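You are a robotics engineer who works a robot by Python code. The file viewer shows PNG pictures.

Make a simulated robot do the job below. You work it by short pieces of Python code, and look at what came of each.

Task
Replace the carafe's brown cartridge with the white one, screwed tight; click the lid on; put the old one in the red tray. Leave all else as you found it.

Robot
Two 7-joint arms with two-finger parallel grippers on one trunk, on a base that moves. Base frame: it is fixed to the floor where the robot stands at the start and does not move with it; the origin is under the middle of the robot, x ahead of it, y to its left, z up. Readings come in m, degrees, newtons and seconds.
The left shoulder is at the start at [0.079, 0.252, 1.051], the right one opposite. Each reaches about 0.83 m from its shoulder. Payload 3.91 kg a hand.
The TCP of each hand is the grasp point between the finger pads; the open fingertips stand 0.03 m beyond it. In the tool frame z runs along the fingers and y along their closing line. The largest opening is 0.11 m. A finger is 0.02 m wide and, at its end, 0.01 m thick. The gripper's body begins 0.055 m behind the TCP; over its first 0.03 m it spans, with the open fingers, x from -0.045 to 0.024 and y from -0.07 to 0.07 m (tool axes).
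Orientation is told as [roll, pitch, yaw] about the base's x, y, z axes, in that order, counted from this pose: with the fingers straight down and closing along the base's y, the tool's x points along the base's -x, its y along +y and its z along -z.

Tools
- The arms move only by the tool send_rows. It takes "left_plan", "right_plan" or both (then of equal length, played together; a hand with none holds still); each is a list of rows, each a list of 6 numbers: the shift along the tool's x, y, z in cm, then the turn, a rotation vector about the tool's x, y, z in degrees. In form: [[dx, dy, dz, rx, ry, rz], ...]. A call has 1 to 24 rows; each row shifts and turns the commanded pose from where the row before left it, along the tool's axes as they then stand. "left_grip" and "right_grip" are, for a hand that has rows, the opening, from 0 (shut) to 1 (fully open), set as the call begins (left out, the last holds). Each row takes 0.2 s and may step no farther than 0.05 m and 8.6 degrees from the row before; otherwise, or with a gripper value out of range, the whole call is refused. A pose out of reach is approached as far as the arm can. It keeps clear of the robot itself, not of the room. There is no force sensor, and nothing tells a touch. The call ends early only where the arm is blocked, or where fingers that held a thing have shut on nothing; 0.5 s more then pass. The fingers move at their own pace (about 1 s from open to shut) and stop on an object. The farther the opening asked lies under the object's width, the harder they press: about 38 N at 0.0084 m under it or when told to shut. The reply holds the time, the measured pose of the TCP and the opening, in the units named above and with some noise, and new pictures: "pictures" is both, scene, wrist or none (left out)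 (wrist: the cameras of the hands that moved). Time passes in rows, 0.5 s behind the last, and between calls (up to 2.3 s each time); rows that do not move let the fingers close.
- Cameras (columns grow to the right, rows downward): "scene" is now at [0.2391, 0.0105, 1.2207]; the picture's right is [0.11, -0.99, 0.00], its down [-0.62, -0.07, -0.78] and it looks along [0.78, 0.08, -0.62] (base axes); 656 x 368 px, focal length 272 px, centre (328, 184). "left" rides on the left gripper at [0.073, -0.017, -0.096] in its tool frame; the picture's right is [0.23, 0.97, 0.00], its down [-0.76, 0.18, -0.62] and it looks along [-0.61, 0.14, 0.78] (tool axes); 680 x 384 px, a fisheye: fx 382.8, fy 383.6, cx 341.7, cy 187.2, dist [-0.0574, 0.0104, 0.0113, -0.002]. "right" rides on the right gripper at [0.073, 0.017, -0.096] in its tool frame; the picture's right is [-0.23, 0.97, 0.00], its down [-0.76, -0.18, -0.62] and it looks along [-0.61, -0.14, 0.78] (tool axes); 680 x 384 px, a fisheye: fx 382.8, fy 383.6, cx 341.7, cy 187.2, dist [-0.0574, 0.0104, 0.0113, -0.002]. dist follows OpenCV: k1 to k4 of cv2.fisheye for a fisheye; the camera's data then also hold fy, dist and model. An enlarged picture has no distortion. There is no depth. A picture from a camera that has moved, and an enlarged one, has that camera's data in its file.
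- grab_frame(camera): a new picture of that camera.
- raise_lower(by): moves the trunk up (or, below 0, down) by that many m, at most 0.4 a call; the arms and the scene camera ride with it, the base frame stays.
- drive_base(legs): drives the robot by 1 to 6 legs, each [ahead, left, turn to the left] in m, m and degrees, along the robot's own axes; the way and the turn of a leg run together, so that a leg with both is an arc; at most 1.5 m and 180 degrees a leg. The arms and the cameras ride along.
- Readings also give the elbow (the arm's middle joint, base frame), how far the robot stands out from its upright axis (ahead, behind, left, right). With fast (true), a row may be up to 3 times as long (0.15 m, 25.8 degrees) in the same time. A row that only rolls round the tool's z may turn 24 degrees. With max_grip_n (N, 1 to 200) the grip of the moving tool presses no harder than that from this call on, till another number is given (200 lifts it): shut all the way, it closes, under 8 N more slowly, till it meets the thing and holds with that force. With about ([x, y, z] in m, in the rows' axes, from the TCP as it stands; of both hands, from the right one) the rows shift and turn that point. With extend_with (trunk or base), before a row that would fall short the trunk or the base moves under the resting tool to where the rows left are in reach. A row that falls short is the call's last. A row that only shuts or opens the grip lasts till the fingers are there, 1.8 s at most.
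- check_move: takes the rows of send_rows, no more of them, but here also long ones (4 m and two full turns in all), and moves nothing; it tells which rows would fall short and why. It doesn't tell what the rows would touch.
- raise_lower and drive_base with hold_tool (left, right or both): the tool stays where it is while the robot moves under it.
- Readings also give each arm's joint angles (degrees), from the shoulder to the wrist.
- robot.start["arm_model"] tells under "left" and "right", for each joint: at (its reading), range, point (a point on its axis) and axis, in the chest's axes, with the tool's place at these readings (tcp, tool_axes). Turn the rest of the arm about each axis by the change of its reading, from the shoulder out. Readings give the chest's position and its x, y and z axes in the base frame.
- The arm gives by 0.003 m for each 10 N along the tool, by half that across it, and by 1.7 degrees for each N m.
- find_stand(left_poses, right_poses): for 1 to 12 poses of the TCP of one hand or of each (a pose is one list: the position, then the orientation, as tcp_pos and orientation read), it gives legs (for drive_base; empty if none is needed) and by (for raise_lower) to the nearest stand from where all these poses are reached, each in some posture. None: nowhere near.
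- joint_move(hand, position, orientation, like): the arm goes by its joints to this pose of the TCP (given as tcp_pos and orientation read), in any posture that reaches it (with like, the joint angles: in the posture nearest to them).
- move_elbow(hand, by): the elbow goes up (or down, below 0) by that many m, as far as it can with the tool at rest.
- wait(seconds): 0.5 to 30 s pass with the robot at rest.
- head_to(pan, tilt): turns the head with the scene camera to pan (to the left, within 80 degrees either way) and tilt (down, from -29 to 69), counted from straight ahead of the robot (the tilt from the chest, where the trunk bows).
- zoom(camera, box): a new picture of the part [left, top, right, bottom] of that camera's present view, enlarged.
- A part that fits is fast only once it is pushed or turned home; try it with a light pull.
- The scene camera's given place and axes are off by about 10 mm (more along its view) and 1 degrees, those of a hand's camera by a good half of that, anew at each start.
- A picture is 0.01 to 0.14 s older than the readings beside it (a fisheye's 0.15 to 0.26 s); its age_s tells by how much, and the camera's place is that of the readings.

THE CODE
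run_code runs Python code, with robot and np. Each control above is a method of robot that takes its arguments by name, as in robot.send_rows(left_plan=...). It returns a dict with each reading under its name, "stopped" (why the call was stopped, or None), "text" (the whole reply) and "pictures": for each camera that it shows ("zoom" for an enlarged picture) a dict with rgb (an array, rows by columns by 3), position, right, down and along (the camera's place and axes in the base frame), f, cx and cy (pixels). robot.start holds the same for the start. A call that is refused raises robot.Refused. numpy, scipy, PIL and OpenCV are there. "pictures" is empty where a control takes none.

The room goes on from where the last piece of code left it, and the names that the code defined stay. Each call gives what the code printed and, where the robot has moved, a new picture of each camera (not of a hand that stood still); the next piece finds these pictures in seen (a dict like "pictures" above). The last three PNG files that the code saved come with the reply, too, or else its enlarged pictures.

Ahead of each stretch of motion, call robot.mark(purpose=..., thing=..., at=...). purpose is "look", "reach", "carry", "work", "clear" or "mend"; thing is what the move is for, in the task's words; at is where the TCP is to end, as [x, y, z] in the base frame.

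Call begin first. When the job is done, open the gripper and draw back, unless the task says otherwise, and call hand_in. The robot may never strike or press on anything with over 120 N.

Request:
begin()

```text
The code runs in /workdir/runs/start0.
t: 0.0
left_tcp_pos: [0.5579, 0.2213, 1.0745]
left_orientation: [-0.1, 0.0, 0.0]
left_grip_width: 0.1101
left_joint angles: [137.2, 34.2, -74.1, 80.9, -81.2, 115.2, -129.6]
left_elbow: [0.3589, 0.4126, 1.1304]
right_tcp_pos: [0.326, -0.166, 1.0263]
right_orientation: [0.0, 0.1, 0.1]
right_grip_width: 0.1102
right_joint angles: [124.0, 38.0, -53.9, 133.4, -62.3, 115.2, -78.1]
right_elbow: [0.3527, -0.4392, 1.0706]
trunk travel left (down, up): [-0.313, 0.202]
robot x, y, heading: [-0.0004, 0.0027, -0.3]
stands out: [0.611, 0.314, 0.491, 0.515]
chest position: [0.0623, -0.0001, 1.0603]
chest axes: [[0.8393, 0.0, -0.5437], [0.0, 1.0, 0.0], [0.5437, 0.0, 0.8393]]
head pan, tilt: [6.1, 38.5]
at 0 s; pictures: scene, right, left
```

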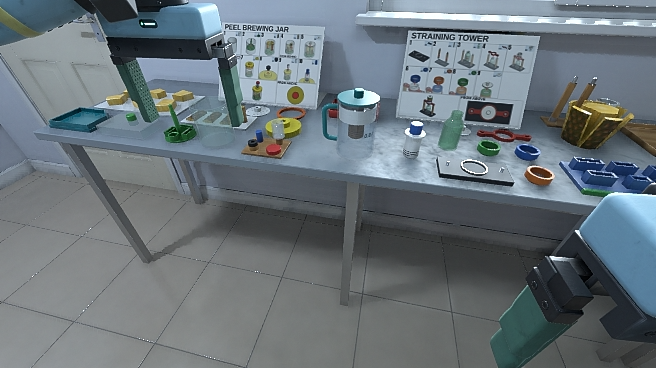

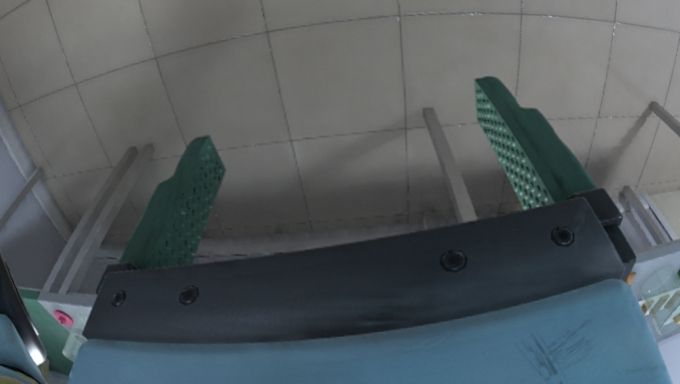

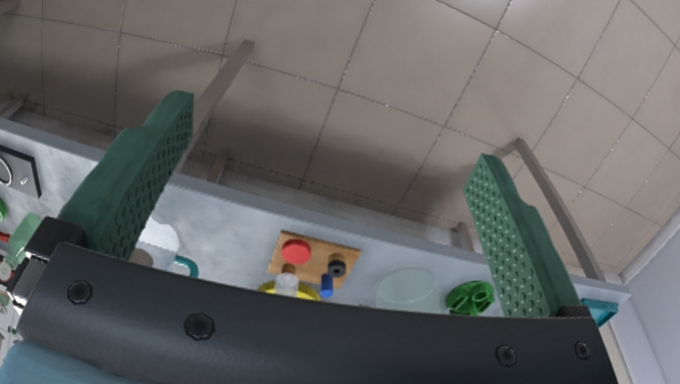

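```python
print(robot.start.keys())
print(robot.start['arm_model'])
r=robot.zoom(camera='scene',box=[300,70,460,180])
z1=r['pictures']['zoom']
print({k:v for k,v in z1.items() if k!='rgb'}, z1['rgb'].shape)
r=robot.zoom(camera='scene',box=[310,80,400,160])
r=robot.zoom(camera='scene',box=[385,110,445,170])
```

```text
dict_keys(['stopped', 'text', 't', 'left_tcp_pos', 'left_orientation', 'left_grip_width', 'left_joint angles', 'left_elbow', 'right_tcp_pos', 'right_orientation', 'right_grip_width', 'right_joint angles', 'right_elbow', 'trunk travel left (down, up)', 'robot x, y, heading', 'stands out', 'chest position', 'chest axes', 'head pan, tilt', 'pictures', 'arm_model'])
{'left': {'at': [137.19, 34.16, -74.13, 80.89, -81.22, 115.16, -129.59], 'range': [[-66.0, 170.0], [-23.0, 147.0], [-147.0, 147.0], [2.0, 144.0], [-164.0, 164.0], [-115.0, 115.0], [-172.0, 172.0]], 'point': [[0.02, 0.182, 0.0], [0.02, 0.252, 0.0], [0.0762, 0.3081, 0.0606], [0.2122, 0.415, 0.2195], [0.2529, 0.3669, 0.3006], [0.3059, 0.2213, 0.4408], [0.3358, 0.2213, 0.3946]], 'axis': [[0.0, -1.0, 0.0], [-0.7336, 0.0, 0.6796], [-0.5624, -0.5614, -0.607], [0.8099, -0.2263, -0.5411], [-0.2534, 0.697, -0.6708], [0.6464, 0.6379, 0.4186], [-0.5437, 0.0001, 0.8393]], 'slides': [False, False, False, False, False, False, False], 'tcp': [0.4092, 0.2212, 0.2813], 'tool_axes': [[-0.8393, -0.0008, -0.5437], [-0.0006, 1.0, -0.0005], [0.5437, -0.0001, -0.8393]]}, 'right': {'at': [123.95, 38.05, -53.92, 133.36, -62.33, 115.16, -78.13], 'range': [[-66.0, 170.0], [-23.0, 147.0], [-147.0, 147.0], [2.0, 144.0], [-164.0, 164.0], [-115.0, 115.0], [-172.0, 172.0]], 'point': [[0.02, -0.182, 0.0], [0.02, -0.252, 0.0], [0.0852, -0.3135, 0.0439], [0.2399, -0.438, 0.1694], [0.2179, -0.3513, 0.2199], [0.137, -0.1662, 0.2732], [0.1669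, -0.1662, 0.2271]], 'axis': [[0.0, -1.0, 0.0], [0.5585, 0.0, -0.8295], [0.6532, -0.6163, 0.4398], [-0.7525, -0.4637, 0.4677], [-0.3872, 0.8859, 0.2555], [-0.8213, -0.2054, -0.5323], [0.5439, -0.0002, -0.8392]], 'slides': [False, False, False, False, False, False, False], 'tcp': [0.2403, -0.1663, 0.1138], 'tool_axes': [[-0.8392, 0.0003, -0.5439], [0.0004, 1.0, 0.0], [0.5439, -0.0002, -0.8392]]}}
{'position': array([0.2391, 0.0105, 1.2207]), 'right': array([ 0.107 , -0.9943,  0.    ]), 'down': array([-0.6191, -0.0666, -0.7825]), 'along': array([ 0.778 ,  0.0837, -0.6227]), 'f': 910.0, 'cx': 154.0, 'cy': 381.4, 'age_s': 0.034} (368, 656, 3)
at 0 s; pictures: 002_zoom.png, 003_zoom.png, 004_zoom.png
```

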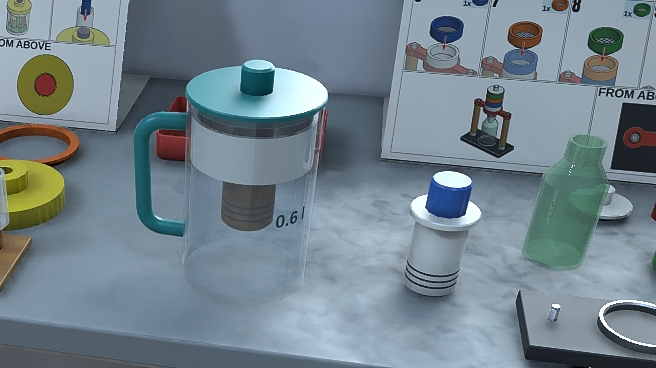

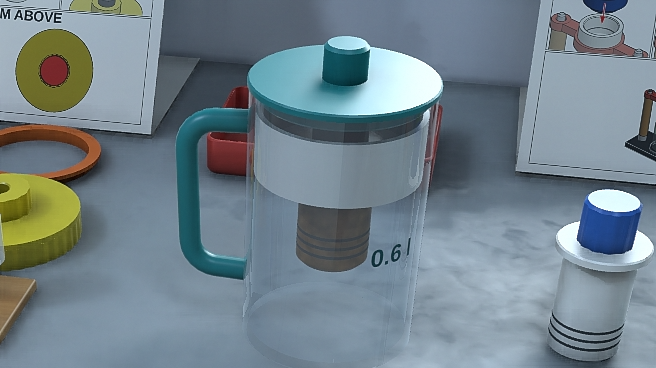

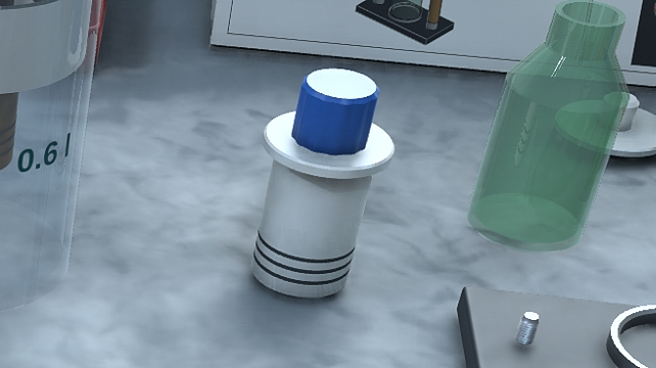

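```python
import cv2
from PIL import Image
from scipy.spatial.transform import Rotation as Rot
np.set_printoptions(precision=4,suppress=True,linewidth=150)
def ray(p,u,v):
    if p.get('dist') is not None and len(p.get('dist'))>0:
        K=np.array([[p['f'],0,p['cx']],[0,p.get('fy',p['f']),p['cy']],[0,0,1]])
        xy=cv2.fisheye.undistortPoints(np.array([[[u,v]]],float),K,np.array(p['dist'],float))[0,0]
    else: xy=[(u-p['cx'])/p['f'],(v-p['cy'])/p['f']]
    d=xy[0]*np.array(p['right'])+xy[1]*np.array(p['down'])+np.array(p['along'])
    return np.array(p['position']),d/np.linalg.norm(d)
def onz(p,u,v,z):
    o,d=ray(p,u,v); return o+d*(z-o[2])/d[2]
def proj(p,X):
    X=np.atleast_2d(X)-np.array(p['position'])
    c=np.stack([X@np.array(p['right']),X@np.array(p['down']),X@np.array(p['along'])],1)
    if p.get('dist') is not None and len(p.get('dist'))>0:
        K=np.array([[p['f'],0,p['cx']],[0,p.get('fy',p['f']),p['cy']],[0,0,1]])
        return cv2.fisheye.projectPoints(c[None],np.zeros(3),np.zeros(3),K,np.array(p['dist'],float))[0][0]
    return np.stack([p['cx']+p['f']*c[:,0]/c[:,2],p['cy']+p['f']*c[:,1]/c[:,2]],1)
def tri(obs):
    A=np.zeros((3,3));b=np.zeros(3);R=[]
    for p,u,v in obs:
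        o,d=ray(p,u,v);M=np.eye(3)-np.outer(d,d);A+=M;b+=M@o;R.append((o,M))
    X=np.linalg.solve(A,b)
    return X,[float(np.linalg.norm(M@(X-o))) for o,M in R]
S0=robot.start['pictures']['scene'];L0=robot.start['pictures']['left'];R0=robot.start['pictures']['right']
print({k:v for k,v in L0.items() if k!='rgb'})
print('leg',onz(S0,344,305,0),onz(S0,147,262,0))
print('red cap',tri([(S0,274,148),(L0,296,251)]))
for z in (.7,.75,.8):
    print(z,onz(S0,355,176,z),onz(S0,35,134,z),onz(S0,595,205,z),onz(z1,245,275,z),onz(z1,430,280,z))
zz=[]
for b in ([0,60,220,190],[190,80,350,170],[420,100,656,230]):
    zz.append(robot.zoom(camera='scene',box=b)['pictures']['zoom'])
```

```text
{'position': array([0.484 , 0.2049, 1.1698]), 'right': array([-0.2292,  0.9734, -0.0014]), 'down': array([0.7611, 0.1801, 0.6232]), 'along': array([ 0.6069,  0.1418, -0.7821]), 'f': 382.8, 'cx': 341.7, 'cy': 187.2, 'fy': 383.6, 'dist': array([-0.0574,  0.0104,  0.0113, -0.002 ]), 'model': 'fisheye', 'age_s': 0.227}
leg [0.879  0.0049 0.    ] [1.0018 1.0571 0.    ]
red cap (array([0.8744, 0.2315, 0.8258]), [0.001784621420137436, 0.0017846214201376997])
0.7 [ 0.9397 -0.0008  0.7   ] [1.0835 1.2795 0.7   ] [ 0.8758 -0.6736  0.7   ] [1.0832 0.0027 0.7   ] [ 1.0942 -0.1941  0.7   ]
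0.75 [0.8724 0.0003 0.75  ] [1.0024 1.1576 0.75  ] [ 0.8146 -0.6079  0.75  ] [1.0021 0.0035 0.75  ] [ 1.0121 -0.1745  0.75  ]
0.8 [0.8051 0.0014 0.8   ] [0.9213 1.0358 0.8   ] [ 0.7535 -0.5422  0.8   ] [0.9211 0.0042 0.8   ] [ 0.93   -0.1548  0.8   ]
at 0 s; pictures: 005_zoom.png, 006_zoom.png, 007_zoom.png
```

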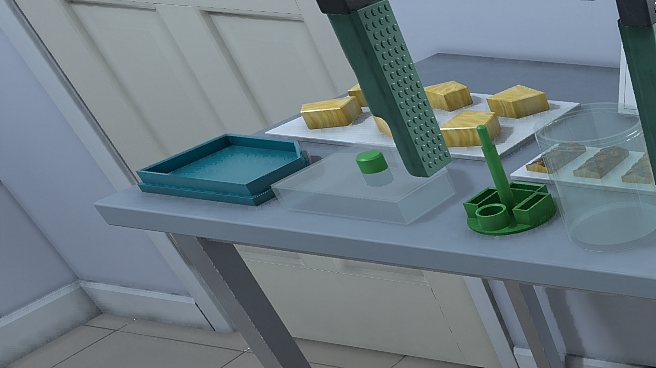

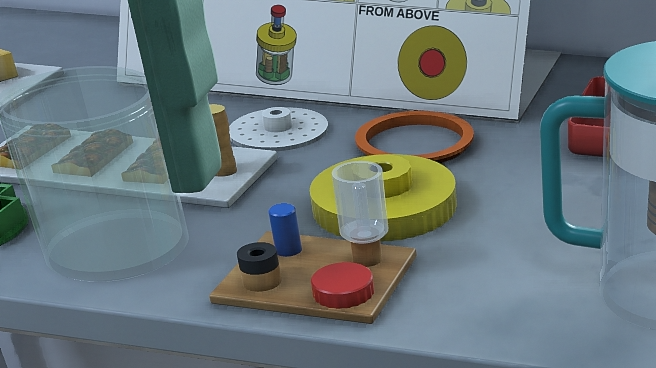

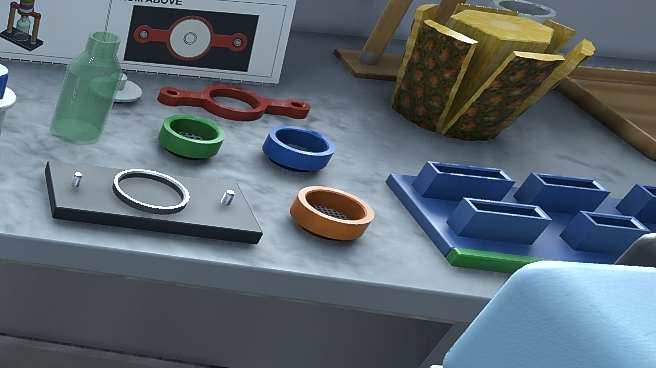

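```python
RD=np.diag([-1.,1,-1])
def R_of(o): return Rot.from_euler('xyz',o,degrees=True).as_matrix()@RD
def o_of(R): return Rot.from_matrix(R@RD.T).as_euler('xyz',degrees=True)
print('tray',onz(z1,158,158,0.8),onz(z1,322,163,0.8),onz(z1,180,97,0.83),onz(z1,158,133,0.83))
print('poster',onz(z1,382,160,0.8),onz(z1,115,131,0.8),'bottle',onz(z1,555,252,0.8))
rp=[[0.92,0,1.12,0,0,0],[0.92,0,0.93,0,0,90],[0.92,0,0.93,0,0,-90],[0.93,-0.155,0.88,0,0,0],[1.2,0,0.92,0,0,0],[1.15,0,1.08,0,0,0],[1.05,-0.13,0.84,0,0,0]]
def R_zy(z,y):
    z=np.array(z,float);z/=np.linalg.norm(z);y=np.array(y,float);y-=z*(y@z);y/=np.linalg.norm(y);return np.stack([np.cross(y,z),y,z],1)
oL=o_of(R_zy([0,-0.82,-0.57],[1,0,0]));print(oL,R_of(oL))
lp=[[0.92,0.1,0.91,*oL]]
print(robot.find_stand(left_poses=lp,right_poses=rp)['text'])
print(robot.find_stand(right_poses=rp)['text'])
print(robot.find_stand(right_poses=rp[:4])['text'])
```

```text
tray [1.1482 0.104  0.8   ] [ 1.1545 -0.0706  0.8   ] [1.246  0.0891 0.83  ] [1.1439 0.1036 0.83  ]
poster [ 1.1689 -0.1347  0.8   ] [1.2137 0.1599 0.8   ] bottle [ 0.9903 -0.2733  0.8   ]
[  0.    -55.196 -90.   ] [[-0.      1.      0.    ]
 [ 0.5708  0.     -0.8211]
 [-0.8211  0.     -0.5708]]
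legs: [[0.6, 0.225, 0.0]]
by: 0.1
legs: [[0.6, 0.3, 0.0]]
by: 0.0
legs: [[0.45, 0.075, 0.0]]
by: 0.0
at 0 s; pictures: scene
```

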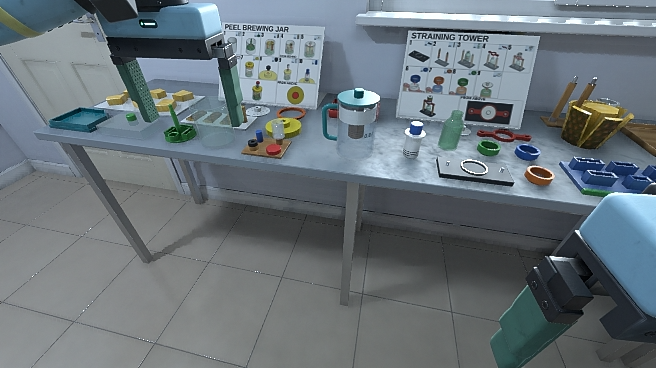

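```python
from scipy.optimize import least_squares
AM=robot.start['arm_model']
def fk(hand,q,chest):
    m=AM[hand];R=np.eye(3);t=np.zeros(3);pts=[]
    for i in range(7):
        a=np.array(m['axis'][i]);a=a/np.linalg.norm(a);p=np.array(m['point'][i])
        pts.append(R@p+t)
        Ri=Rot.from_rotvec(a*np.radians(q[i]-m['at'][i])).as_matrix()
        t=t+R@(p-Ri@p);R=R@Ri
    P=R@np.array(m['tcp'])+t;T=R@np.array(m['tool_axes']).T
    cp,cR=chest
    return cR@P+cp,cR@T,[cR@x+cp for x in pts]
def chest_of(r): return np.array(r['chest position']),np.array(r['chest axes']).T
def ik(hand,P,R,chest,q0,w=1e-4):
    rg=np.array(AM[hand]['range']);q0=np.clip(np.array(q0,float),rg[:,0]+1,rg[:,1]-1)
    def f(q):
        p,T,_=fk(hand,q,chest)
        return np.r_[(p-P)*10,Rot.from_matrix(T@R.T).as_rotvec()*2,(q-q0)*w]
    s=least_squares(f,q0,bounds=(rg[:,0],rg[:,1]))
    return s.x,np.linalg.norm(s.fun[:6])
st=robot.start
print(fk('right',st['right_joint angles'],chest_of(st)))
def chest_at(X,Y,h,dz):
    cp,cR=chest_of(st);Z=Rot.from_euler('z',h,degrees=True).as_matrix()
    return Z@cp+[X,Y,dz],Z@cR
for stand in [(0.47,0.02,15,0.12),(0.48,0.0,20,0.12),(0.5,0.08,10,0.12)]:
    ch=chest_at(*stand);print(stand)
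    for p in rp+[[1.19,-0.01,0.88,0,0,0]]:
        q,e=ik('right',np.array(p[:3]),R_of(p[3:]),ch,st['right_joint angles']);print(p,q.round(0),round(e,3),fk('right',q,ch)[2][3])
    for zd,yd in [([0,-0.82,-0.57],[1,0,0]),([0,-0.82,-0.57],[-1,0,0]),([0.4,-0.7,-0.57],[-.7,-.4,0])]:
        q,e=ik('left',np.array([0.92,0.1,0.91]),R_zy(zd,yd),ch,st['left_joint angles']);print('L',zd,yd,q.round(0),round(e,3),fk('left',q,ch)[2][3])
```

```text
(array([ 0.3256, -0.1664,  1.0254]), array([[-1.0001, -0.0008,  0.0013],
       [-0.0008,  1.    , -0.001 ],
       [-0.0013, -0.001 , -1.0001]]), [array([ 0.0791, -0.1821,  1.0494]), array([ 0.0791, -0.2521,  1.0494]), array([ 0.1577, -0.3135,  1.0509]), array([ 0.3559, -0.4379,  1.0723]), array([ 0.3647, -0.3512,  1.1267]), array([ 0.3254, -0.1661,  1.2153]), array([ 0.3255, -0.1661,  1.1604])])
(0.47, 0.02, 15, 0.12)
[0.92, 0, 1.12, 0, 0, 0] [122.  33. -63. 115. -79. 114. -81.] 0.0 [ 0.9368 -0.2791  1.1795]
[0.92, 0, 0.93, 0, 0, 90] [ 132.   36. -110.  120.  -91.   74. -172.] 0.004 [ 0.9305 -0.2964  1.2049]
[0.92, 0, 0.93, 0, 0, -90] [  98.   36.  -70.  120. -106.  103.    4.] 0.0 [ 0.9103 -0.302   1.0569]
[0.93, -0.155, 0.88, 0, 0, 0] [  94.   65.  -77.  128. -107.   87. -104.] 0.0 [ 0.8297 -0.4456  1.0966]
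[1.2, 0, 0.92, 0, 0, 0] [ 116.   14.  -84.   38.  -98.   87. -142.] 0.0 [ 0.9416 -0.1674  1.1303]
[1.15, 0, 1.08, 0, 0, 0] [ 127.   23.  -77.   60.  -94.  104. -128.] 0.0 [ 0.9443 -0.2181  1.1969]
[1.05, -0.13, 0.84, 0, 0, 0] [  98.   51.  -80.   98. -107.   83. -119.] 0.0 [ 0.8781 -0.382   1.0766]
[1.19, -0.01, 0.88, 0, 0, 0] [ 112.   17.  -84.   43.  -99.   84. -139.] 0.0 [ 0.9397 -0.1864  1.1082]
L [0, -0.82, -0.57] [1, 0, 0] [ 140.   12. -142.   98. -148.  -28. -129.] 0.0 [0.7797 0.4152 1.2426]
L [0, -0.82, -0.57] [-1, 0, 0] [ 94.  28. -78.  98. -75.  51. -53.] 0.0 [0.7087 0.481  1.0244]
L [0.4, -0.7, -0.57] [-0.7, -0.4, 0] [  58.   15.  -41.  115. -128.   70.  -20.] 0.0 [0.6149 0.3909 0.8824]
(0.48, 0.0, 20, 0.12)
[0.92, 0, 1.12, 0, 0, 0] [122.  36. -62. 119. -77. 114. -74.] 0.0 [ 0.9682 -0.275   1.1785]
[0.92, 0, 0.93, 0, 0, 90] [ 107.   41.  -81.  124. -101.   95. -168.] 0.0 [ 0.9526 -0.3061  1.0987]
[0.92, 0, 0.93, 0, 0, -90] [  96.   39.  -69.  124. -106.  104.    9.] 0.0 [ 0.9406 -0.3008  1.054 ]
[0.93, -0.155, 0.88, 0, 0, 0] [  93.   71.  -77.  133. -108.   85.  -98.] 0.0 [ 0.8602 -0.4534  1.1056]
[1.2, 0, 0.92, 0, 0, 0] [ 114.   24.  -82.   53.  -99.   88. -132.] 0.0 [ 0.9715 -0.2069  1.1236]
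[1.15, 0, 1.08, 0, 0, 0] [ 125.   30.  -75.   70.  -94.  106. -121.] 0.0 [ 0.9729 -0.239   1.1881]
[1.05, -0.13, 0.84, 0, 0, 0] [  95.   58.  -78.  104. -107.   82. -113.] 0.0 [ 0.9031 -0.3965  1.0808]
[1.19, -0.01, 0.88, 0, 0, 0] [ 110.   27.  -82.   56. -101.   85. -131.] 0.0 [ 0.9678 -0.2215  1.1029]
L [0, -0.82, -0.57] [1, 0, 0] [ 140.    8. -141.   95. -151.  -32. -127.] 0.0 [0.764  0.4014 1.2416]
L [0, -0.82, -0.57] [-1, 0, 0] [ 94.  25. -78.  95. -72.  54. -57.] 0.0 [0.6923 0.4644 1.0238]
L [0.4, -0.7, -0.57] [-0.7, -0.4, 0] [  62.   16.  -46.  113. -124.   67.  -22.] 0.0 [0.6089 0.3927 0.8951]
(0.5, 0.08, 10, 0.12)
[0.92, 0, 1.12, 0, 0, 0] [121.  36. -61. 122. -75. 115. -81.] 0.0 [ 0.9323 -0.2774  1.1755]
[0.92, 0, 0.93, 0, 0, 90] [ 142.   36. -121.  128.  -90.   66. -172.] 0.034 [ 0.9215 -0.2804  1.2461]
[0.92, 0, 0.93, 0, 0, -90] [  96.   40.  -70.  127. -105.  104.    2.] 0.0 [ 0.8994 -0.3011  1.0552]
[0.93, -0.155, 0.88, 0, 0, 0] [  94.   70.  -78.  130. -107.   85. -110.] 0.0 [ 0.798  -0.4314  1.1069]
[1.2, 0, 0.92, 0, 0, 0] [ 114.   20.  -83.   52.  -99.   88. -138.] 0.0 [ 0.9516 -0.1824  1.1242]
[1.15, 0, 1.08, 0, 0, 0] [ 125.   26.  -75.   70.  -94.  106. -127.] 0.0 [ 0.9488 -0.2197  1.1895]
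[1.05, -0.13, 0.84, 0, 0, 0] [  97.   54.  -80.  102. -107.   82. -123.] 0.0 [ 0.8613 -0.3691  1.0789]
[1.19, -0.01, 0.88, 0, 0, 0] [ 110.   22.  -84.   55. -101.   85. -137.] 0.0 [ 0.9465 -0.1966  1.1034]
L [0, -0.82, -0.57] [1, 0, 0] [ 138.   14. -137.  109. -137.  -15. -139.] 0.0 [0.8397 0.4599 1.2358]
L [0, -0.82, -0.57] [-1, 0, 0] [ 83.  28. -69. 109. -93.  52. -37.] 0.0 [0.7515 0.512  0.9811]
L [0.4, -0.7, -0.57] [-0.7, -0.4, 0] [  47.    7.  -37.  123. -143.   77.  -19.] 0.0 [0.6299 0.3819 0.8517]
at 0 s; pictures: none, as the robot has not moved
```

```python
zA=robot.zoom(camera='scene',box=[310,80,400,165])['pictures']['zoom']
zB=robot.zoom(camera='scene',box=[385,110,445,170])['pictures']['zoom']
robot.mark(purpose='reach',thing='carafe',at=[0.83,-0.05,1.156])
r=robot.raise_lower(by=0.13);print(r['text'])
zC=robot.zoom(camera='scene',box=[310,115,440,200])['pictures']['zoom']
```

```text
t: 2.1
left_tcp_pos: [0.5595, 0.2204, 1.2023]
left_orientation: [-0.2, 0.0, 0.0]
left_grip_width: 0.1101
left_joint angles: [125.0, 30.6, -74.0, 72.9, -85.1, 115.0, -135.0]
left_elbow: [0.3427, 0.3976, 1.2604]
right_tcp_pos: [0.3259, -0.1658, 1.1548]
right_orientation: [-0.2, 0.2, -0.1]
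right_grip_width: 0.1102
right_joint angles: [112.7, 38.7, -57.0, 128.9, -66.6, 115.1, -84.4]
right_elbow: [0.3243, -0.4402, 1.2027]
trunk travel left (down, up): [-0.443, 0.072]
robot x, y, heading: [-0.0004, 0.0027, -0.3]
stands out: [0.612, 0.28, 0.473, 0.516]
chest position: [0.0331, 0.0005, 1.1912]
chest axes: [[0.9288, 0.0, -0.3706], [0.0, 1.0, -0.0001], [0.3706, 0.0001, 0.9288]]
head pan, tilt: [6.1, 38.5]
at 2 s; pictures: scene, right, left, 012_zoom.png, 013_zoom.png, 015_zoom.png
```

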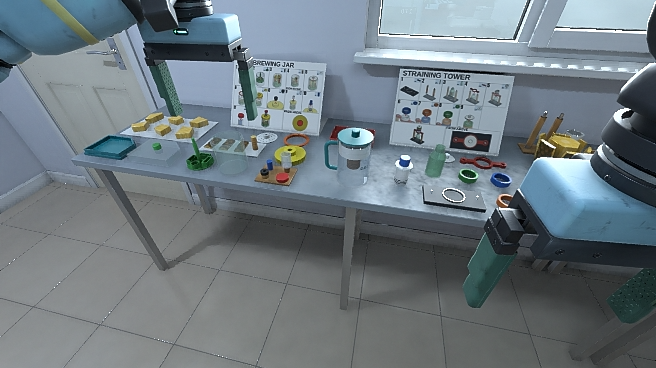

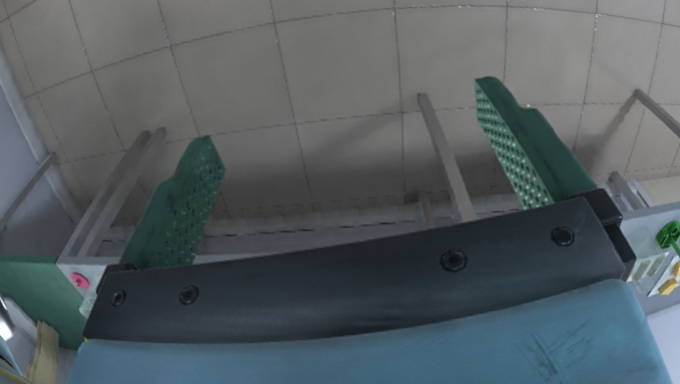

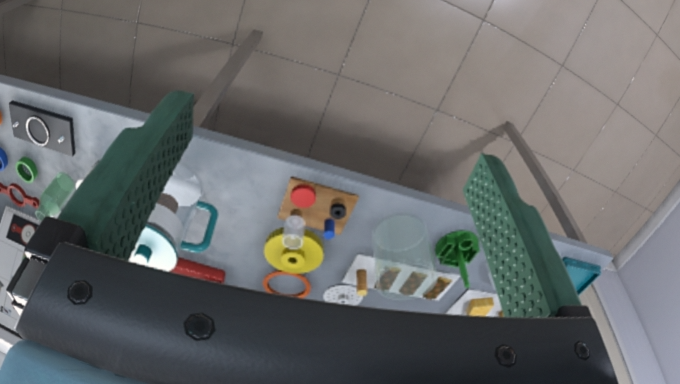

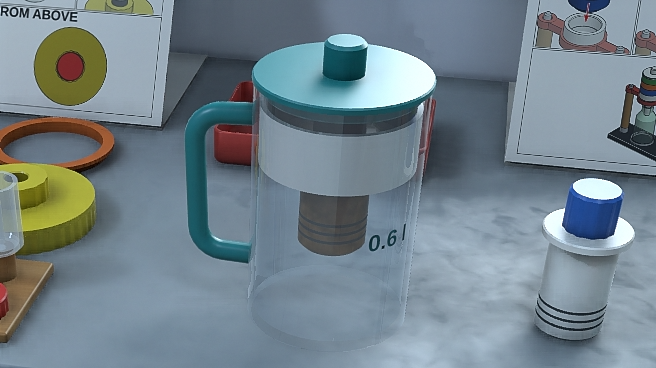

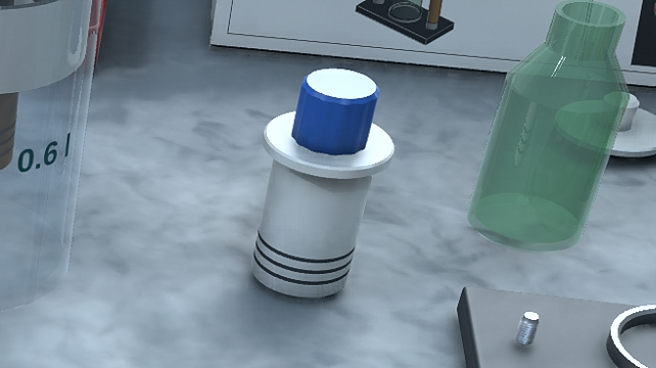

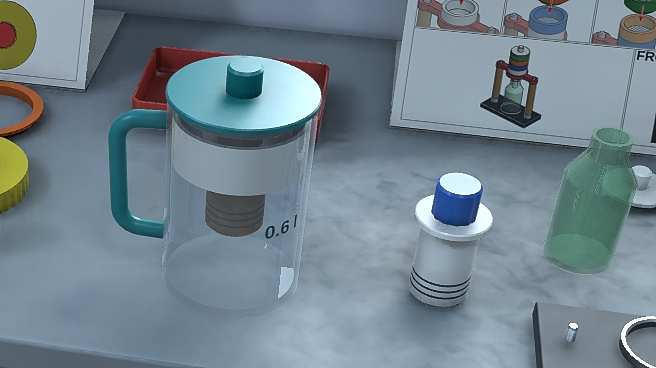

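```python
S1=seen['scene'];L1=seen['left']
print(tri([(zA,346,42),(zC,245,64)]),tri([(zB,341,83),(zC,460,184)]))
robot.mark(purpose='reach',thing='carafe',at=[0.845,-0.03,1.155])
r=robot.drive_base(legs=[[0.485,-0.04,18]]);print(r['text'])
robot.mark(purpose='look',thing='carafe',at=r['right_tcp_pos'])
r=robot.head_to(pan=-24,tilt=55);print(r['text'])
```

```text
(array([0.9565, 0.006 , 0.9698]), [0.0005859043370114469, 0.0005859043370114461]) (array([ 0.9397, -0.1568,  0.89  ]), [0.00016960467070490168, 0.00016960467070481535])
t: 5.4
left_tcp_pos: [0.9466, 0.4143, 1.2044]
left_orientation: [0.0, 0.0, 17.7]
left_grip_width: 0.1101
left_joint angles: [125.2, 30.6, -73.9, 73.0, -85.0, 115.1, -134.9]
left_elbow: [0.6853, 0.516, 1.2631]
right_tcp_pos: [0.8418, -0.0256, 1.1559]
right_orientation: [-0.1, 0.0, 17.7]
right_grip_width: 0.1102
right_joint angles: [112.8, 38.7, -56.9, 128.9, -66.5, 115.1, -84.3]
right_elbow: [0.9283, -0.2856, 1.2047]
trunk travel left (down, up): [-0.443, 0.072]
robot x, y, heading: [0.4805, 0.0359, 17.8]
stands out: [0.611, 0.28, 0.473, 0.516]
chest position: [0.5126, 0.0433, 1.1917]
chest axes: [[0.8851, 0.2818, -0.3705], [-0.3034, 0.9529, -0.0001], [0.3531, 0.1124, 0.9288]]
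head pan, tilt: [6.1, 38.5]
t: 6.7
left_tcp_pos: [0.9464, 0.4142, 1.2047]
left_orientation: [0.0, 0.0, 17.7]
left_grip_width: 0.1101
left_joint angles: [125.2, 30.6, -73.9, 73.0, -85.0, 115.1, -134.9]
left_elbow: [0.6853, 0.516, 1.2631]
right_tcp_pos: [0.8417, -0.0258, 1.1561]
right_orientation: [-0.1, 0.0, 17.7]
right_grip_width: 0.1102
right_joint angles: [112.8, 38.7, -56.9, 128.9, -66.5, 115.1, -84.3]
right_elbow: [0.9283, -0.2856, 1.2047]
trunk travel left (down, up): [-0.443, 0.072]
robot x, y, heading: [0.4808, 0.0359, 17.8]
stands out: [0.611, 0.28, 0.473, 0.516]
chest position: [0.5124, 0.0431, 1.1917]
chest axes: [[0.8852, 0.2819, -0.3702], [-0.3034, 0.9529, 0.0], [0.3527, 0.1123, 0.929]]
head pan, tilt: [-24.0, 55.0]
at 7 s; pictures: scene, right, left
```

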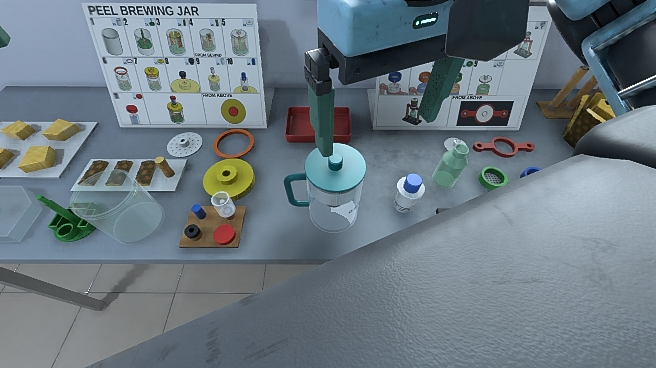

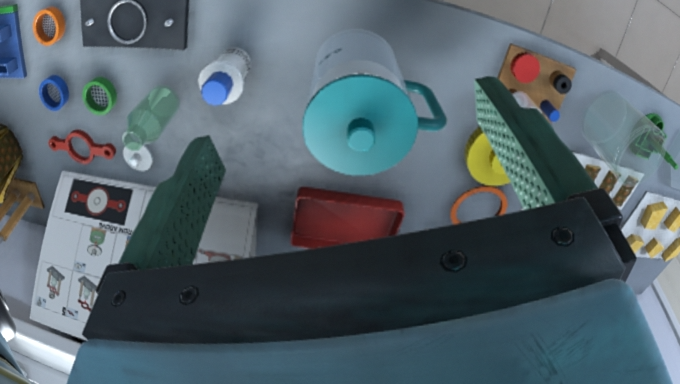

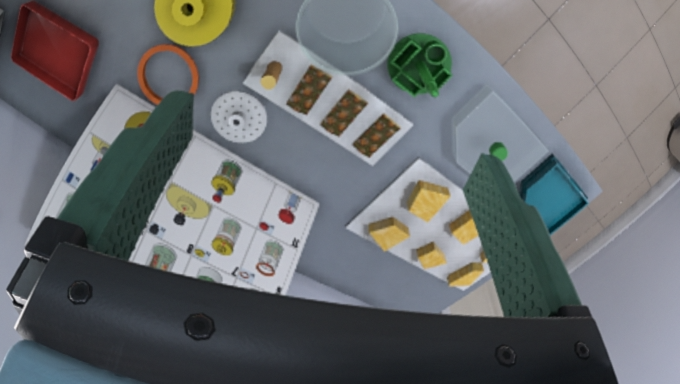

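```python
S2=seen['scene'];L2=seen['left'];R2=seen['right'];cur=r;r2=r
zD=robot.zoom(camera='scene',box=[275,135,445,240])['pictures']['zoom']
zE=robot.zoom(camera='right',box=[280,20,460,185])['pictures']['zoom']
zF=robot.zoom(camera='right',box=[180,35,280,115])['pictures']['zoom']
for z in (zD,zE,zF): print({k:v for k,v in z.items() if k!='rgb'})
```

```text
{'position': array([0.6472, 0.0522, 1.338 ]), 'right': array([-0.1103, -0.9939,  0.    ]), 'down': array([-0.8142,  0.0903, -0.5735]), 'along': array([ 0.57  , -0.0632, -0.8192]), 'f': 953.4, 'cx': 215.8, 'cy': 171.7, 'age_s': 0.04}
{'position': array([ 0.7679, -0.0309,  1.2513]), 'right': array([-0.0808,  0.9967, -0.0016]), 'down': array([0.7788, 0.0641, 0.624 ]), 'along': array([ 0.6221,  0.0491, -0.7814]), 'f': 1294.3, 'cx': 228.2, 'cy': 661.9, 'age_s': 0.172}
{'position': array([ 0.7679, -0.0309,  1.2513]), 'right': array([-0.0808,  0.9967, -0.0016]), 'down': array([0.7788, 0.0641, 0.624 ]), 'along': array([ 0.6221,  0.0491, -0.7814]), 'f': 2105.2, 'cx': 1027.9, 'cy': 1025.9, 'age_s': 0.172}
at 7 s; pictures: 020_zoom.png, 021_zoom.png, 022_zoom.png
```

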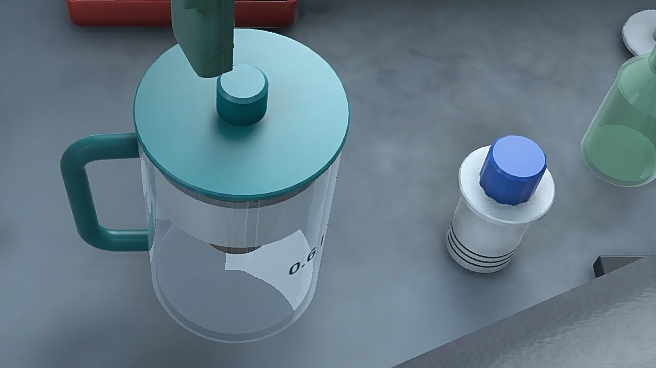

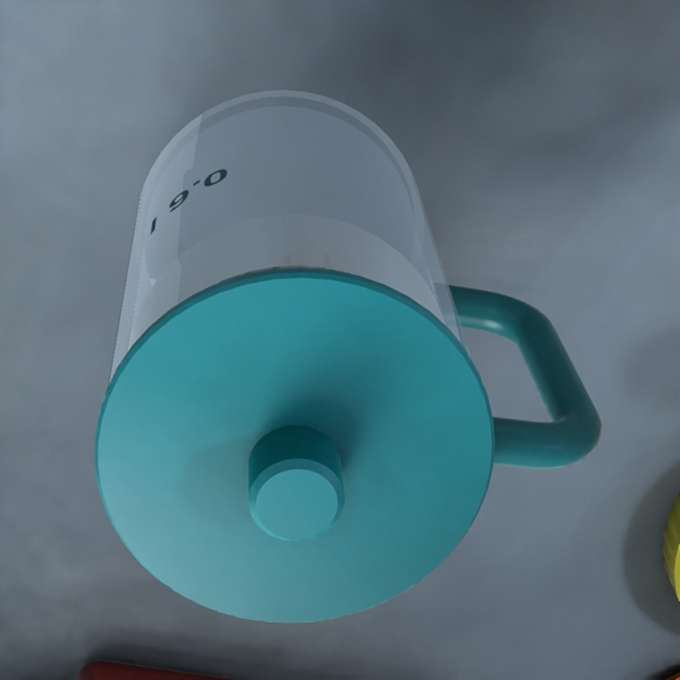

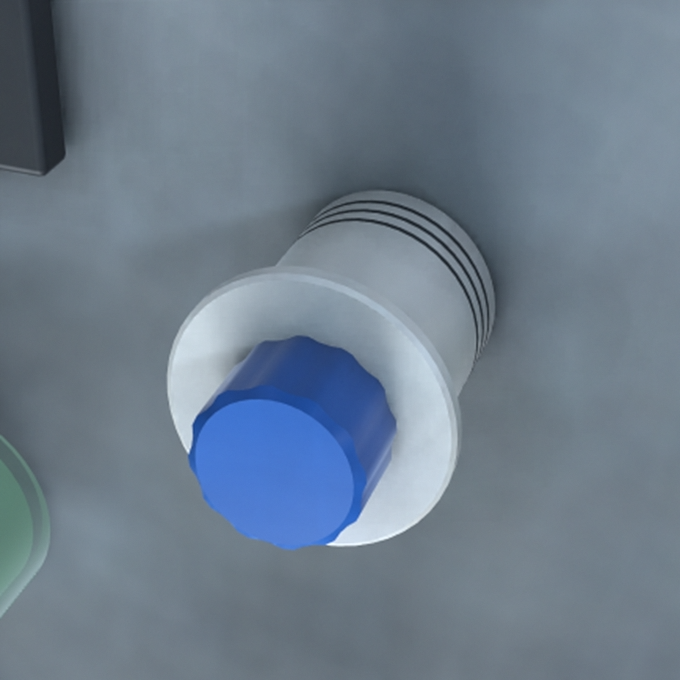

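```python
K=[(zA,346,41),(zC,245,63.5),(zD,242,81),(zE,297,505)]
print('knob top',tri(K),tri(K[2:]),tri(K[:3]))
B=[(zB,341,83),(zC,460,184),(zD,519,157),(zF,275,473)]
print('blue top',tri(B),tri(B[2:]),tri(B[:3]))
H1=[(zA,203,116),(zC,123,123),(zD,77,155),(zE,574,436)]
H2=[(zA,205,243),(zC,127,221),(zD,97,235),(zE,528,320)]
print('handle top',tri(H1));print('handle low',tri(H2))
for z in (0.78,0.79,0.8):
    print(z,'carafe base',onz(zA,325,352,z),onz(zC,228,313,z),onz(zD,238,343,z),onz(zE,285,90,z))
    print(z,'cart base',onz(zB,305,297,z),onz(zC,441,305,z),onz(zD,486,272,z),onz(zF,420,197,z))
```

```text
knob top (array([0.9432, 0.0045, 0.9763]), [0.0016174023259685451, 0.0023073586149584373, 0.006883377210344225, 0.007887197316424746]) (array([0.9355, 0.0028, 0.9874]), [0.007018743281074939, 0.007018743281074898]) (array([0.9568, 0.0056, 0.9703]), [8.770119579677375e-05, 0.0010916229076212188, 0.0010089847474012944])
blue top (array([ 0.9442, -0.1573,  0.8883]), [0.000793045111024469, 0.000932475218972509, 0.005613295343416414, 0.004491061147294046]) (array([ 0.9169, -0.1372,  0.9376]), [0.0015398661094707354, 0.0015398661094706953]) (array([ 0.9543, -0.1606,  0.8824]), [0.0006307591310303846, 0.001554741213369312, 0.0011451501720736571])
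handle top (array([0.9476, 0.0904, 0.9217]), [0.0018424745435165369, 0.0031034995073445665, 0.007208949816169528, 0.010094175587594297])
handle low (array([0.9513, 0.09  , 0.8314]), [0.001321889087354384, 0.0010244076763415767, 0.007646099872193812, 0.007347127621181169])
0.78 carafe base [0.9033 0.005  0.78  ] [0.9069 0.0065 0.78  ] [0.902  0.0098 0.78  ] [ 0.8902 -0.0021  0.78  ]
0.78 cart base [ 0.9365 -0.1615  0.78  ] [ 0.9349 -0.1605  0.78  ] [ 0.9346 -0.1606  0.78  ] [ 0.9234 -0.1521  0.78  ]
0.79 carafe base [0.8882 0.0052 0.79  ] [0.8945 0.0065 0.79  ] [0.8974 0.0105 0.79  ] [ 0.8876 -0.0027  0.79  ]
0.79 cart base [ 0.9207 -0.1576  0.79  ] [ 0.9221 -0.1576  0.79  ] [ 0.9295 -0.1568  0.79  ] [ 0.9201 -0.1495  0.79  ]
0.8 carafe base [0.8731 0.0053 0.8   ] [0.8822 0.0066 0.8   ] [0.8929 0.0113 0.8   ] [ 0.8851 -0.0034  0.8   ]
0.8 cart base [ 0.9049 -0.1537  0.8   ] [ 0.9093 -0.1547  0.8   ] [ 0.9243 -0.1529  0.8   ] [ 0.9168 -0.1469  0.8   ]
at 7 s; pictures: none, as the robot has not moved
```

```python
def crop(p,box,s,name,grid=20,pts=None,lines=None):
    l,t,rr,b=box
    im=cv2.resize(np.ascontiguousarray(p['rgb'][t:b,l:rr]),None,fx=s,fy=s,interpolation=cv2.INTER_CUBIC)
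    def T(u,v): return (int(round((u-l+.5)*s-.5)),int(round((v-t+.5)*s-.5)))
    if grid:
        for u in range((l//grid+1)*grid,rr,grid):
            x=T(u,0)[0];cv2.line(im,(x,0),(x,6),(255,255,0),1);cv2.putText(im,str(u),(x-12,18),0,0.4,(255,255,0),1)
        for v in range((t//grid+1)*grid,b,grid):
            y=T(0,v)[1];cv2.line(im,(0,y),(6,y),(255,255,0),1);cv2.putText(im,str(v),(8,y+4),0,0.4,(255,255,0),1)
    if pts is not None:
        for u,v in pts:
            if abs(u)<5000 and abs(v)<5000: cv2.circle(im,T(u,v),1,(255,0,255),-1)
    if name: Image.fromarray(im).save(name)
    return im
crop(S2,(160,60,540,260),4,'a.png')
crop(R2,(0,0,680,280),2,'b.png')
crop(L1,(0,60,520,320),3,'c.png');
```

```text
at 7 s; pictures: a.png, b.png, c.png
```

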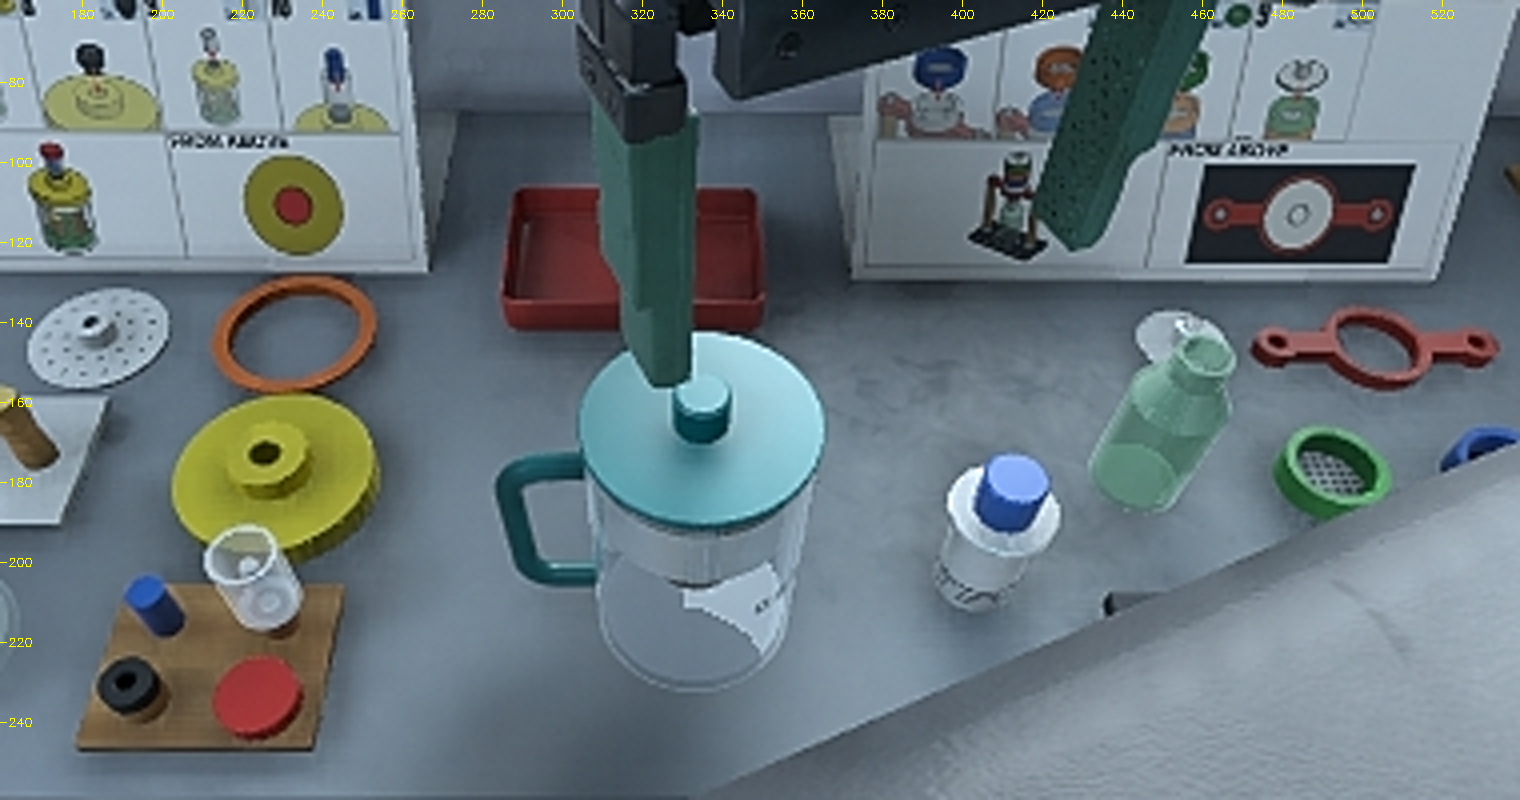

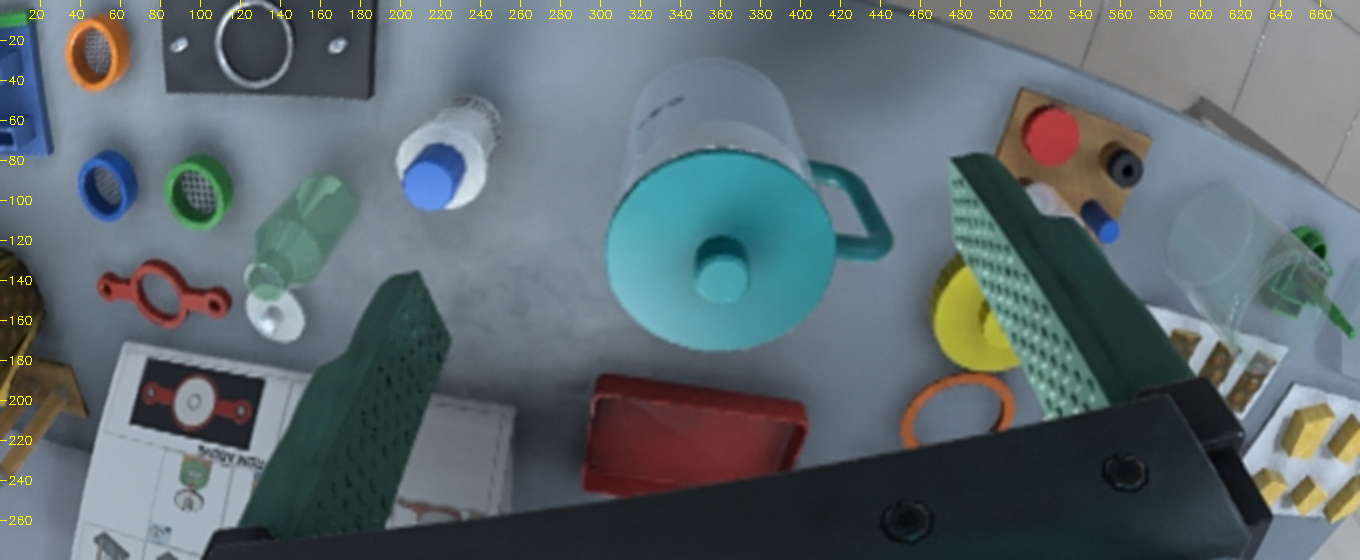

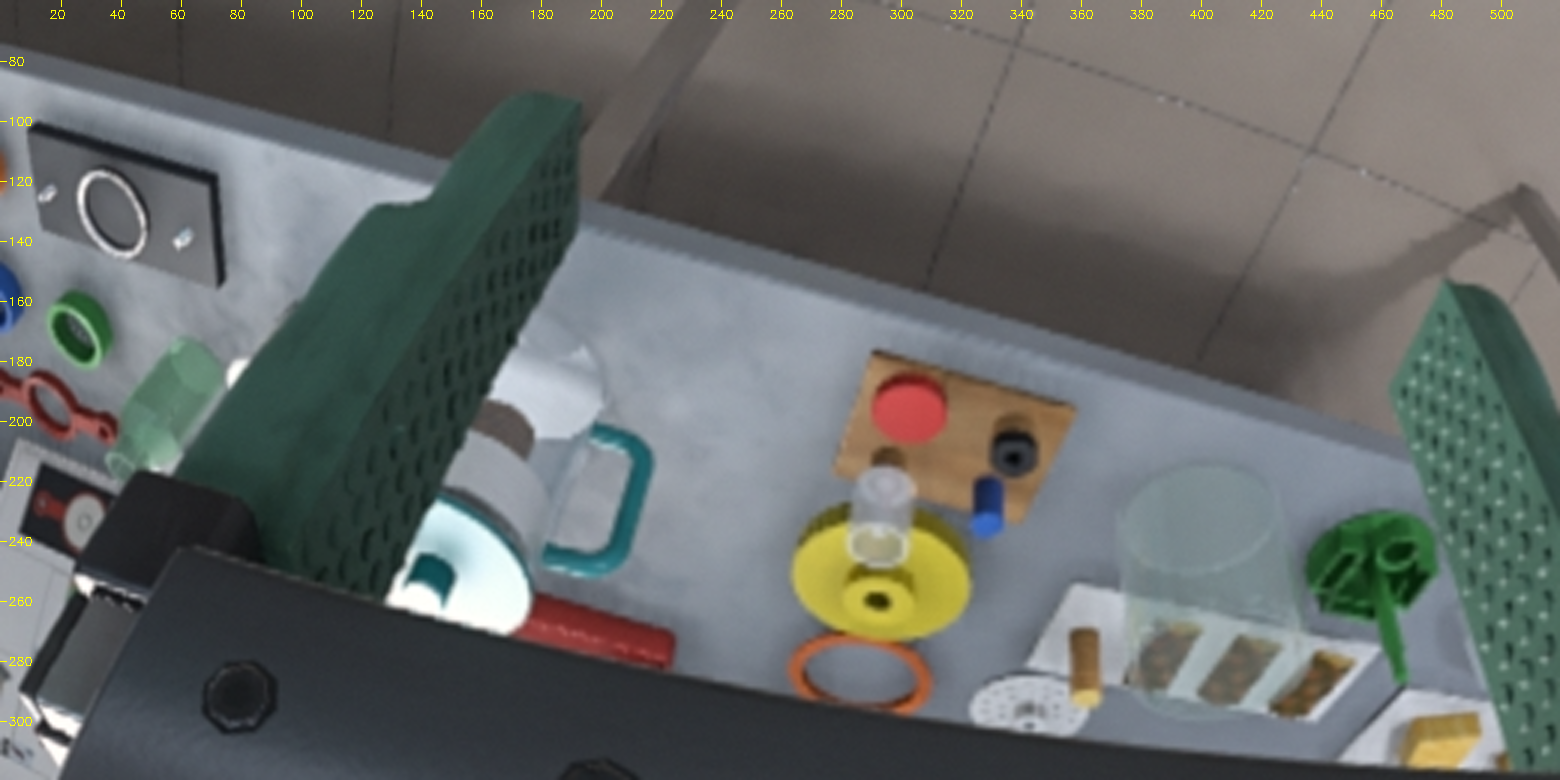

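```python
for p in (S0,S1,S2,z1,zA,zB,zC,zD,*zz): p['cam']='scene'
for p in (L0,L1,L2): p['cam']='left'
for p in (R0,R2,zE,zF): p['cam']='right'
OBS=[]
def add(p,pts,l=0,t=0,s=1,sig=None):
    for n,(x,y) in pts.items():
        base={'scene':272}.get(p['cam'],383)
        OBS.append((n,p,l+(x+.5)/s-.5,t+(y+.5)/s-.5,sig or max(0.7,p['f']/base*0.45)))
add(S2,dict(red=(257,695),blk=(126,681),peg=(146,592),yel=(264,453),bFL=(77,746),bFR=(313,747),bBR=(344,586),gl=(242,553),wd=(92,323),lkL=(1277,342),lkR=(1477,342),p2c=(1298,214),p2R=(1438,279),p2L=(854,278),p1R=(428,270),bot=(1207,356),gr=(1335,464),plate=(109,397)),160,60,4)
add(R2,dict(red=(1053,137),blk=(1127,170),peg=(1107,231),bFR=(1021,90),bFL=(1153,137),lkL=(216,303),lkR=(106,289),p2c=(194,402),p2R=(124,342),p2L=(516,406),bot=(264,279),gr=(195,194),pinL=(335,47),pinR=(176,47)),0,0,2)
add(L1,dict(red=(909,411),blk=(1014,457),peg=(987,523),yel=(877,601),bFR=(873,354),bFL=(1077,409),gl=(878,544),gr=(76,331),lkL=(103,428),pinL=(179,241),pinR=(44,196)),0,60,3)
add(zz[1],dict(red=(342,277),blk=(257,252),peg=(283,209),yel=(385,164),bFL=(210,297),bFR=(373,317),bBR=(417,248),gl=(358,171),wd=(276,112),plate=(277,151),p1R=(519,118)))
add(zz[2],dict(bot=(104,38),lkL=(173,94),lkR=(297,103),p2c=(190,38),p2R=(277,83),gr=(192,130),pinL=(78,175),pinR=(230,194)))
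add(L2,dict(yel=(188,9),wd=(236,121),plate=(243,82),p1R=(117,85)),sig=1.2)
add(zC,dict(p2L=(390,126),bot=(613,136),pinL=(573,326)))
for n,O in (('knob',K),('blue',B)):
    for p,u,v in O: add(p,{n:(u,v)})
FIX={}
def tool(r,h): return np.array(r[h+'_tcp_pos']),R_of(r[h+'_orientation'])
P,T=tool(r2,'right')
for n,(a,b),uv in (('rf1',(1,-1),(417,271)),('rf2',(-1,-1),(451,340)),('rf3',(1,1),(951,158)),('rf4',(-1,1),(953,238))):
    FIX[n]=P+T@[a*.01,b*.055,.03];add(R2,{n:uv},0,0,2,sig=5);print(n,proj(R2,FIX[n])*2,uv)
P,T=tool(r2,'left')
for n,(a,b),uv in (('lf1',(1,-1),(581,102)),('lf2',(-1,-1),(578,226)),('lf3',(1,1),(1446,281)),('lf4',(-1,1),(1390,387))):
    FIX[n]=P+T@[a*.01,b*.055,.03];add(L2,{n:uv},0,60,3,sig=5);print(n,(proj(L2,FIX[n])-[0,60])*3,uv)
CAL={c:np.zeros(6) for c in ('scene','left','right')}
def cor(p,cal=None):
    c=(cal or CAL)[p['cam']];M=np.stack([p['right'],p['down'],p['along']],1)
    q=dict(p);q['position']=np.array(p['position'])+M@c[:3];M=M@Rot.from_rotvec(c[3:]).as_matrix()
    q['right'],q['down'],q['along']=M.T;return q
PRI={'scene':np.r_[.007,.007,.012,[np.radians(.8)]*3],'left':np.r_[.004,.004,.007,[np.radians(.5)]*3],'right':np.r_[.004,.004,.007,[np.radians(.5)]*3]}
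def BA():
    global CAL,PT
    names=sorted({o[0] for o in OBS}-set(FIX))
    X0=[tri([(cor(o[1]),o[2],o[3]) for o in OBS if o[0]==n])[0] for n in names]
    def un(x): return {c:x[6*i:6*i+6] for i,c in enumerate(PRI)},{**FIX,**{n:x[18+3*i:21+3*i] for i,n in enumerate(names)}}
    def f(x):
        cal,pt=un(x);cc={};res=[]
        for n,p,u,v,s in OBS:
            if id(p) not in cc: cc[id(p)]=cor(p,cal)
            res.append((proj(cc[id(p)],pt[n])[0]-[u,v])/s)
        return np.r_[np.ravel(res),np.concatenate([cal[c]/PRI[c] for c in PRI])]
    s=least_squares(f,np.r_[np.concatenate([CAL[c] for c in PRI]),np.ravel(X0)],loss='soft_l1',x_scale=0.01)
    CAL,PT=un(s.x);sd=np.sqrt(np.diag(np.linalg.inv(s.jac.T@s.jac)))
    print('rms',np.sqrt(np.mean(s.fun**2)),'bad',[(OBS[i][0],OBS[i][1]['cam'],s.fun[2*i:2*i+2].round(1)) for i in range(len(OBS)) if np.abs(s.fun[2*i:2*i+2]).max()>2.2])
    for i,c in enumerate(PRI): print(c,CAL[c][:3],np.degrees(CAL[c][3:]),sd[6*i:6*i+3])
    return {n:(PT[n],sd[18+3*i:21+3*i]) for i,n in enumerate(names)}
o=BA()
for n in o: print(n,*o[n])
```

```text
rf1 [[403.4936 284.1362]] (417, 271)
rf2 [[440.9613 360.5137]] (451, 340)
rf3 [[957.3583 170.0542]] (951, 158)
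rf4 [[961.7321 260.9042]] (953, 238)
lf1 [[610.0407  77.6166]] (581, 102)
lf2 [[603.9587 213.724 ]] (578, 226)
lf3 [[1442.3407  247.9027]] (1446, 281)
lf4 [[1386.1015  362.4563]] (1390, 387)
rms 0.4479647110562395 bad []
scene [0.0017 0.0091 0.0113] [-0.0019  0.2714 -0.3193] [0.0018 0.0024 0.0023]
left [ 0.0007 -0.0034  0.0043] [-0.0556  0.3319 -0.4724] [0.0013 0.0013 0.0021]
right [ 0.0002  0.0026 -0.0055] [-0.6992 -0.1665  0.1361] [0.0012 0.0014 0.0023]
bBR [0.9826 0.2008 0.7785] [0.0037 0.0021 0.0037]
bFL [0.8979 0.3348 0.7776] [0.0024 0.002  0.0031]
bFR [0.887  0.2119 0.776 ] [0.002  0.0017 0.0027]
blk [0.9209 0.3028 0.803 ] [0.0022 0.0019 0.0028]
blue [ 0.9533 -0.1642  0.8724] [0.0017 0.0015 0.0028]
bot [ 1.0114 -0.2828  0.8866] [0.0023 0.0021 0.003 ]
gl [0.9634 0.2342 0.8498] [0.003  0.0017 0.0031]
gr [ 0.9926 -0.3944  0.7963] [0.0025 0.0025 0.0032]
knob [0.9534 0.0016 0.9594] [0.0017 0.0012 0.0027]
lkL [ 1.1078 -0.4169  0.7805] [0.0035 0.003  0.0036]
lkR [ 1.0911 -0.5485  0.7857] [0.0033 0.0035 0.0036]
p1R [1.248  0.1592 0.7729] [0.0037 0.0019 0.0037]
p2L [ 1.2078 -0.1439  0.7728] [0.0065 0.0024 0.006 ]
p2R [ 1.1593 -0.5594  0.7779] [0.0041 0.004  0.004 ]
p2c [ 1.1957 -0.4545  0.815 ] [0.0043 0.0035 0.0039]
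peg [0.9688 0.2972 0.8124] [0.0024 0.0019 0.0029]
pinL [ 0.8845 -0.2502  0.7995] [0.0019 0.0018 0.0026]
pinR [ 0.871  -0.3862  0.7976] [0.002  0.0023 0.0029]
plate [1.1428 0.3625 0.7767] [0.003  0.0019 0.0036]
red [0.9121 0.2388 0.7913] [0.0021 0.0017 0.0028]
wd [1.2024 0.3803 0.7872] [0.0033 0.0019 0.0038]
yel [1.0626 0.2446 0.8078] [0.0025 0.0017 0.003 ]
at 7 s; pictures: none, as the robot has not moved
```

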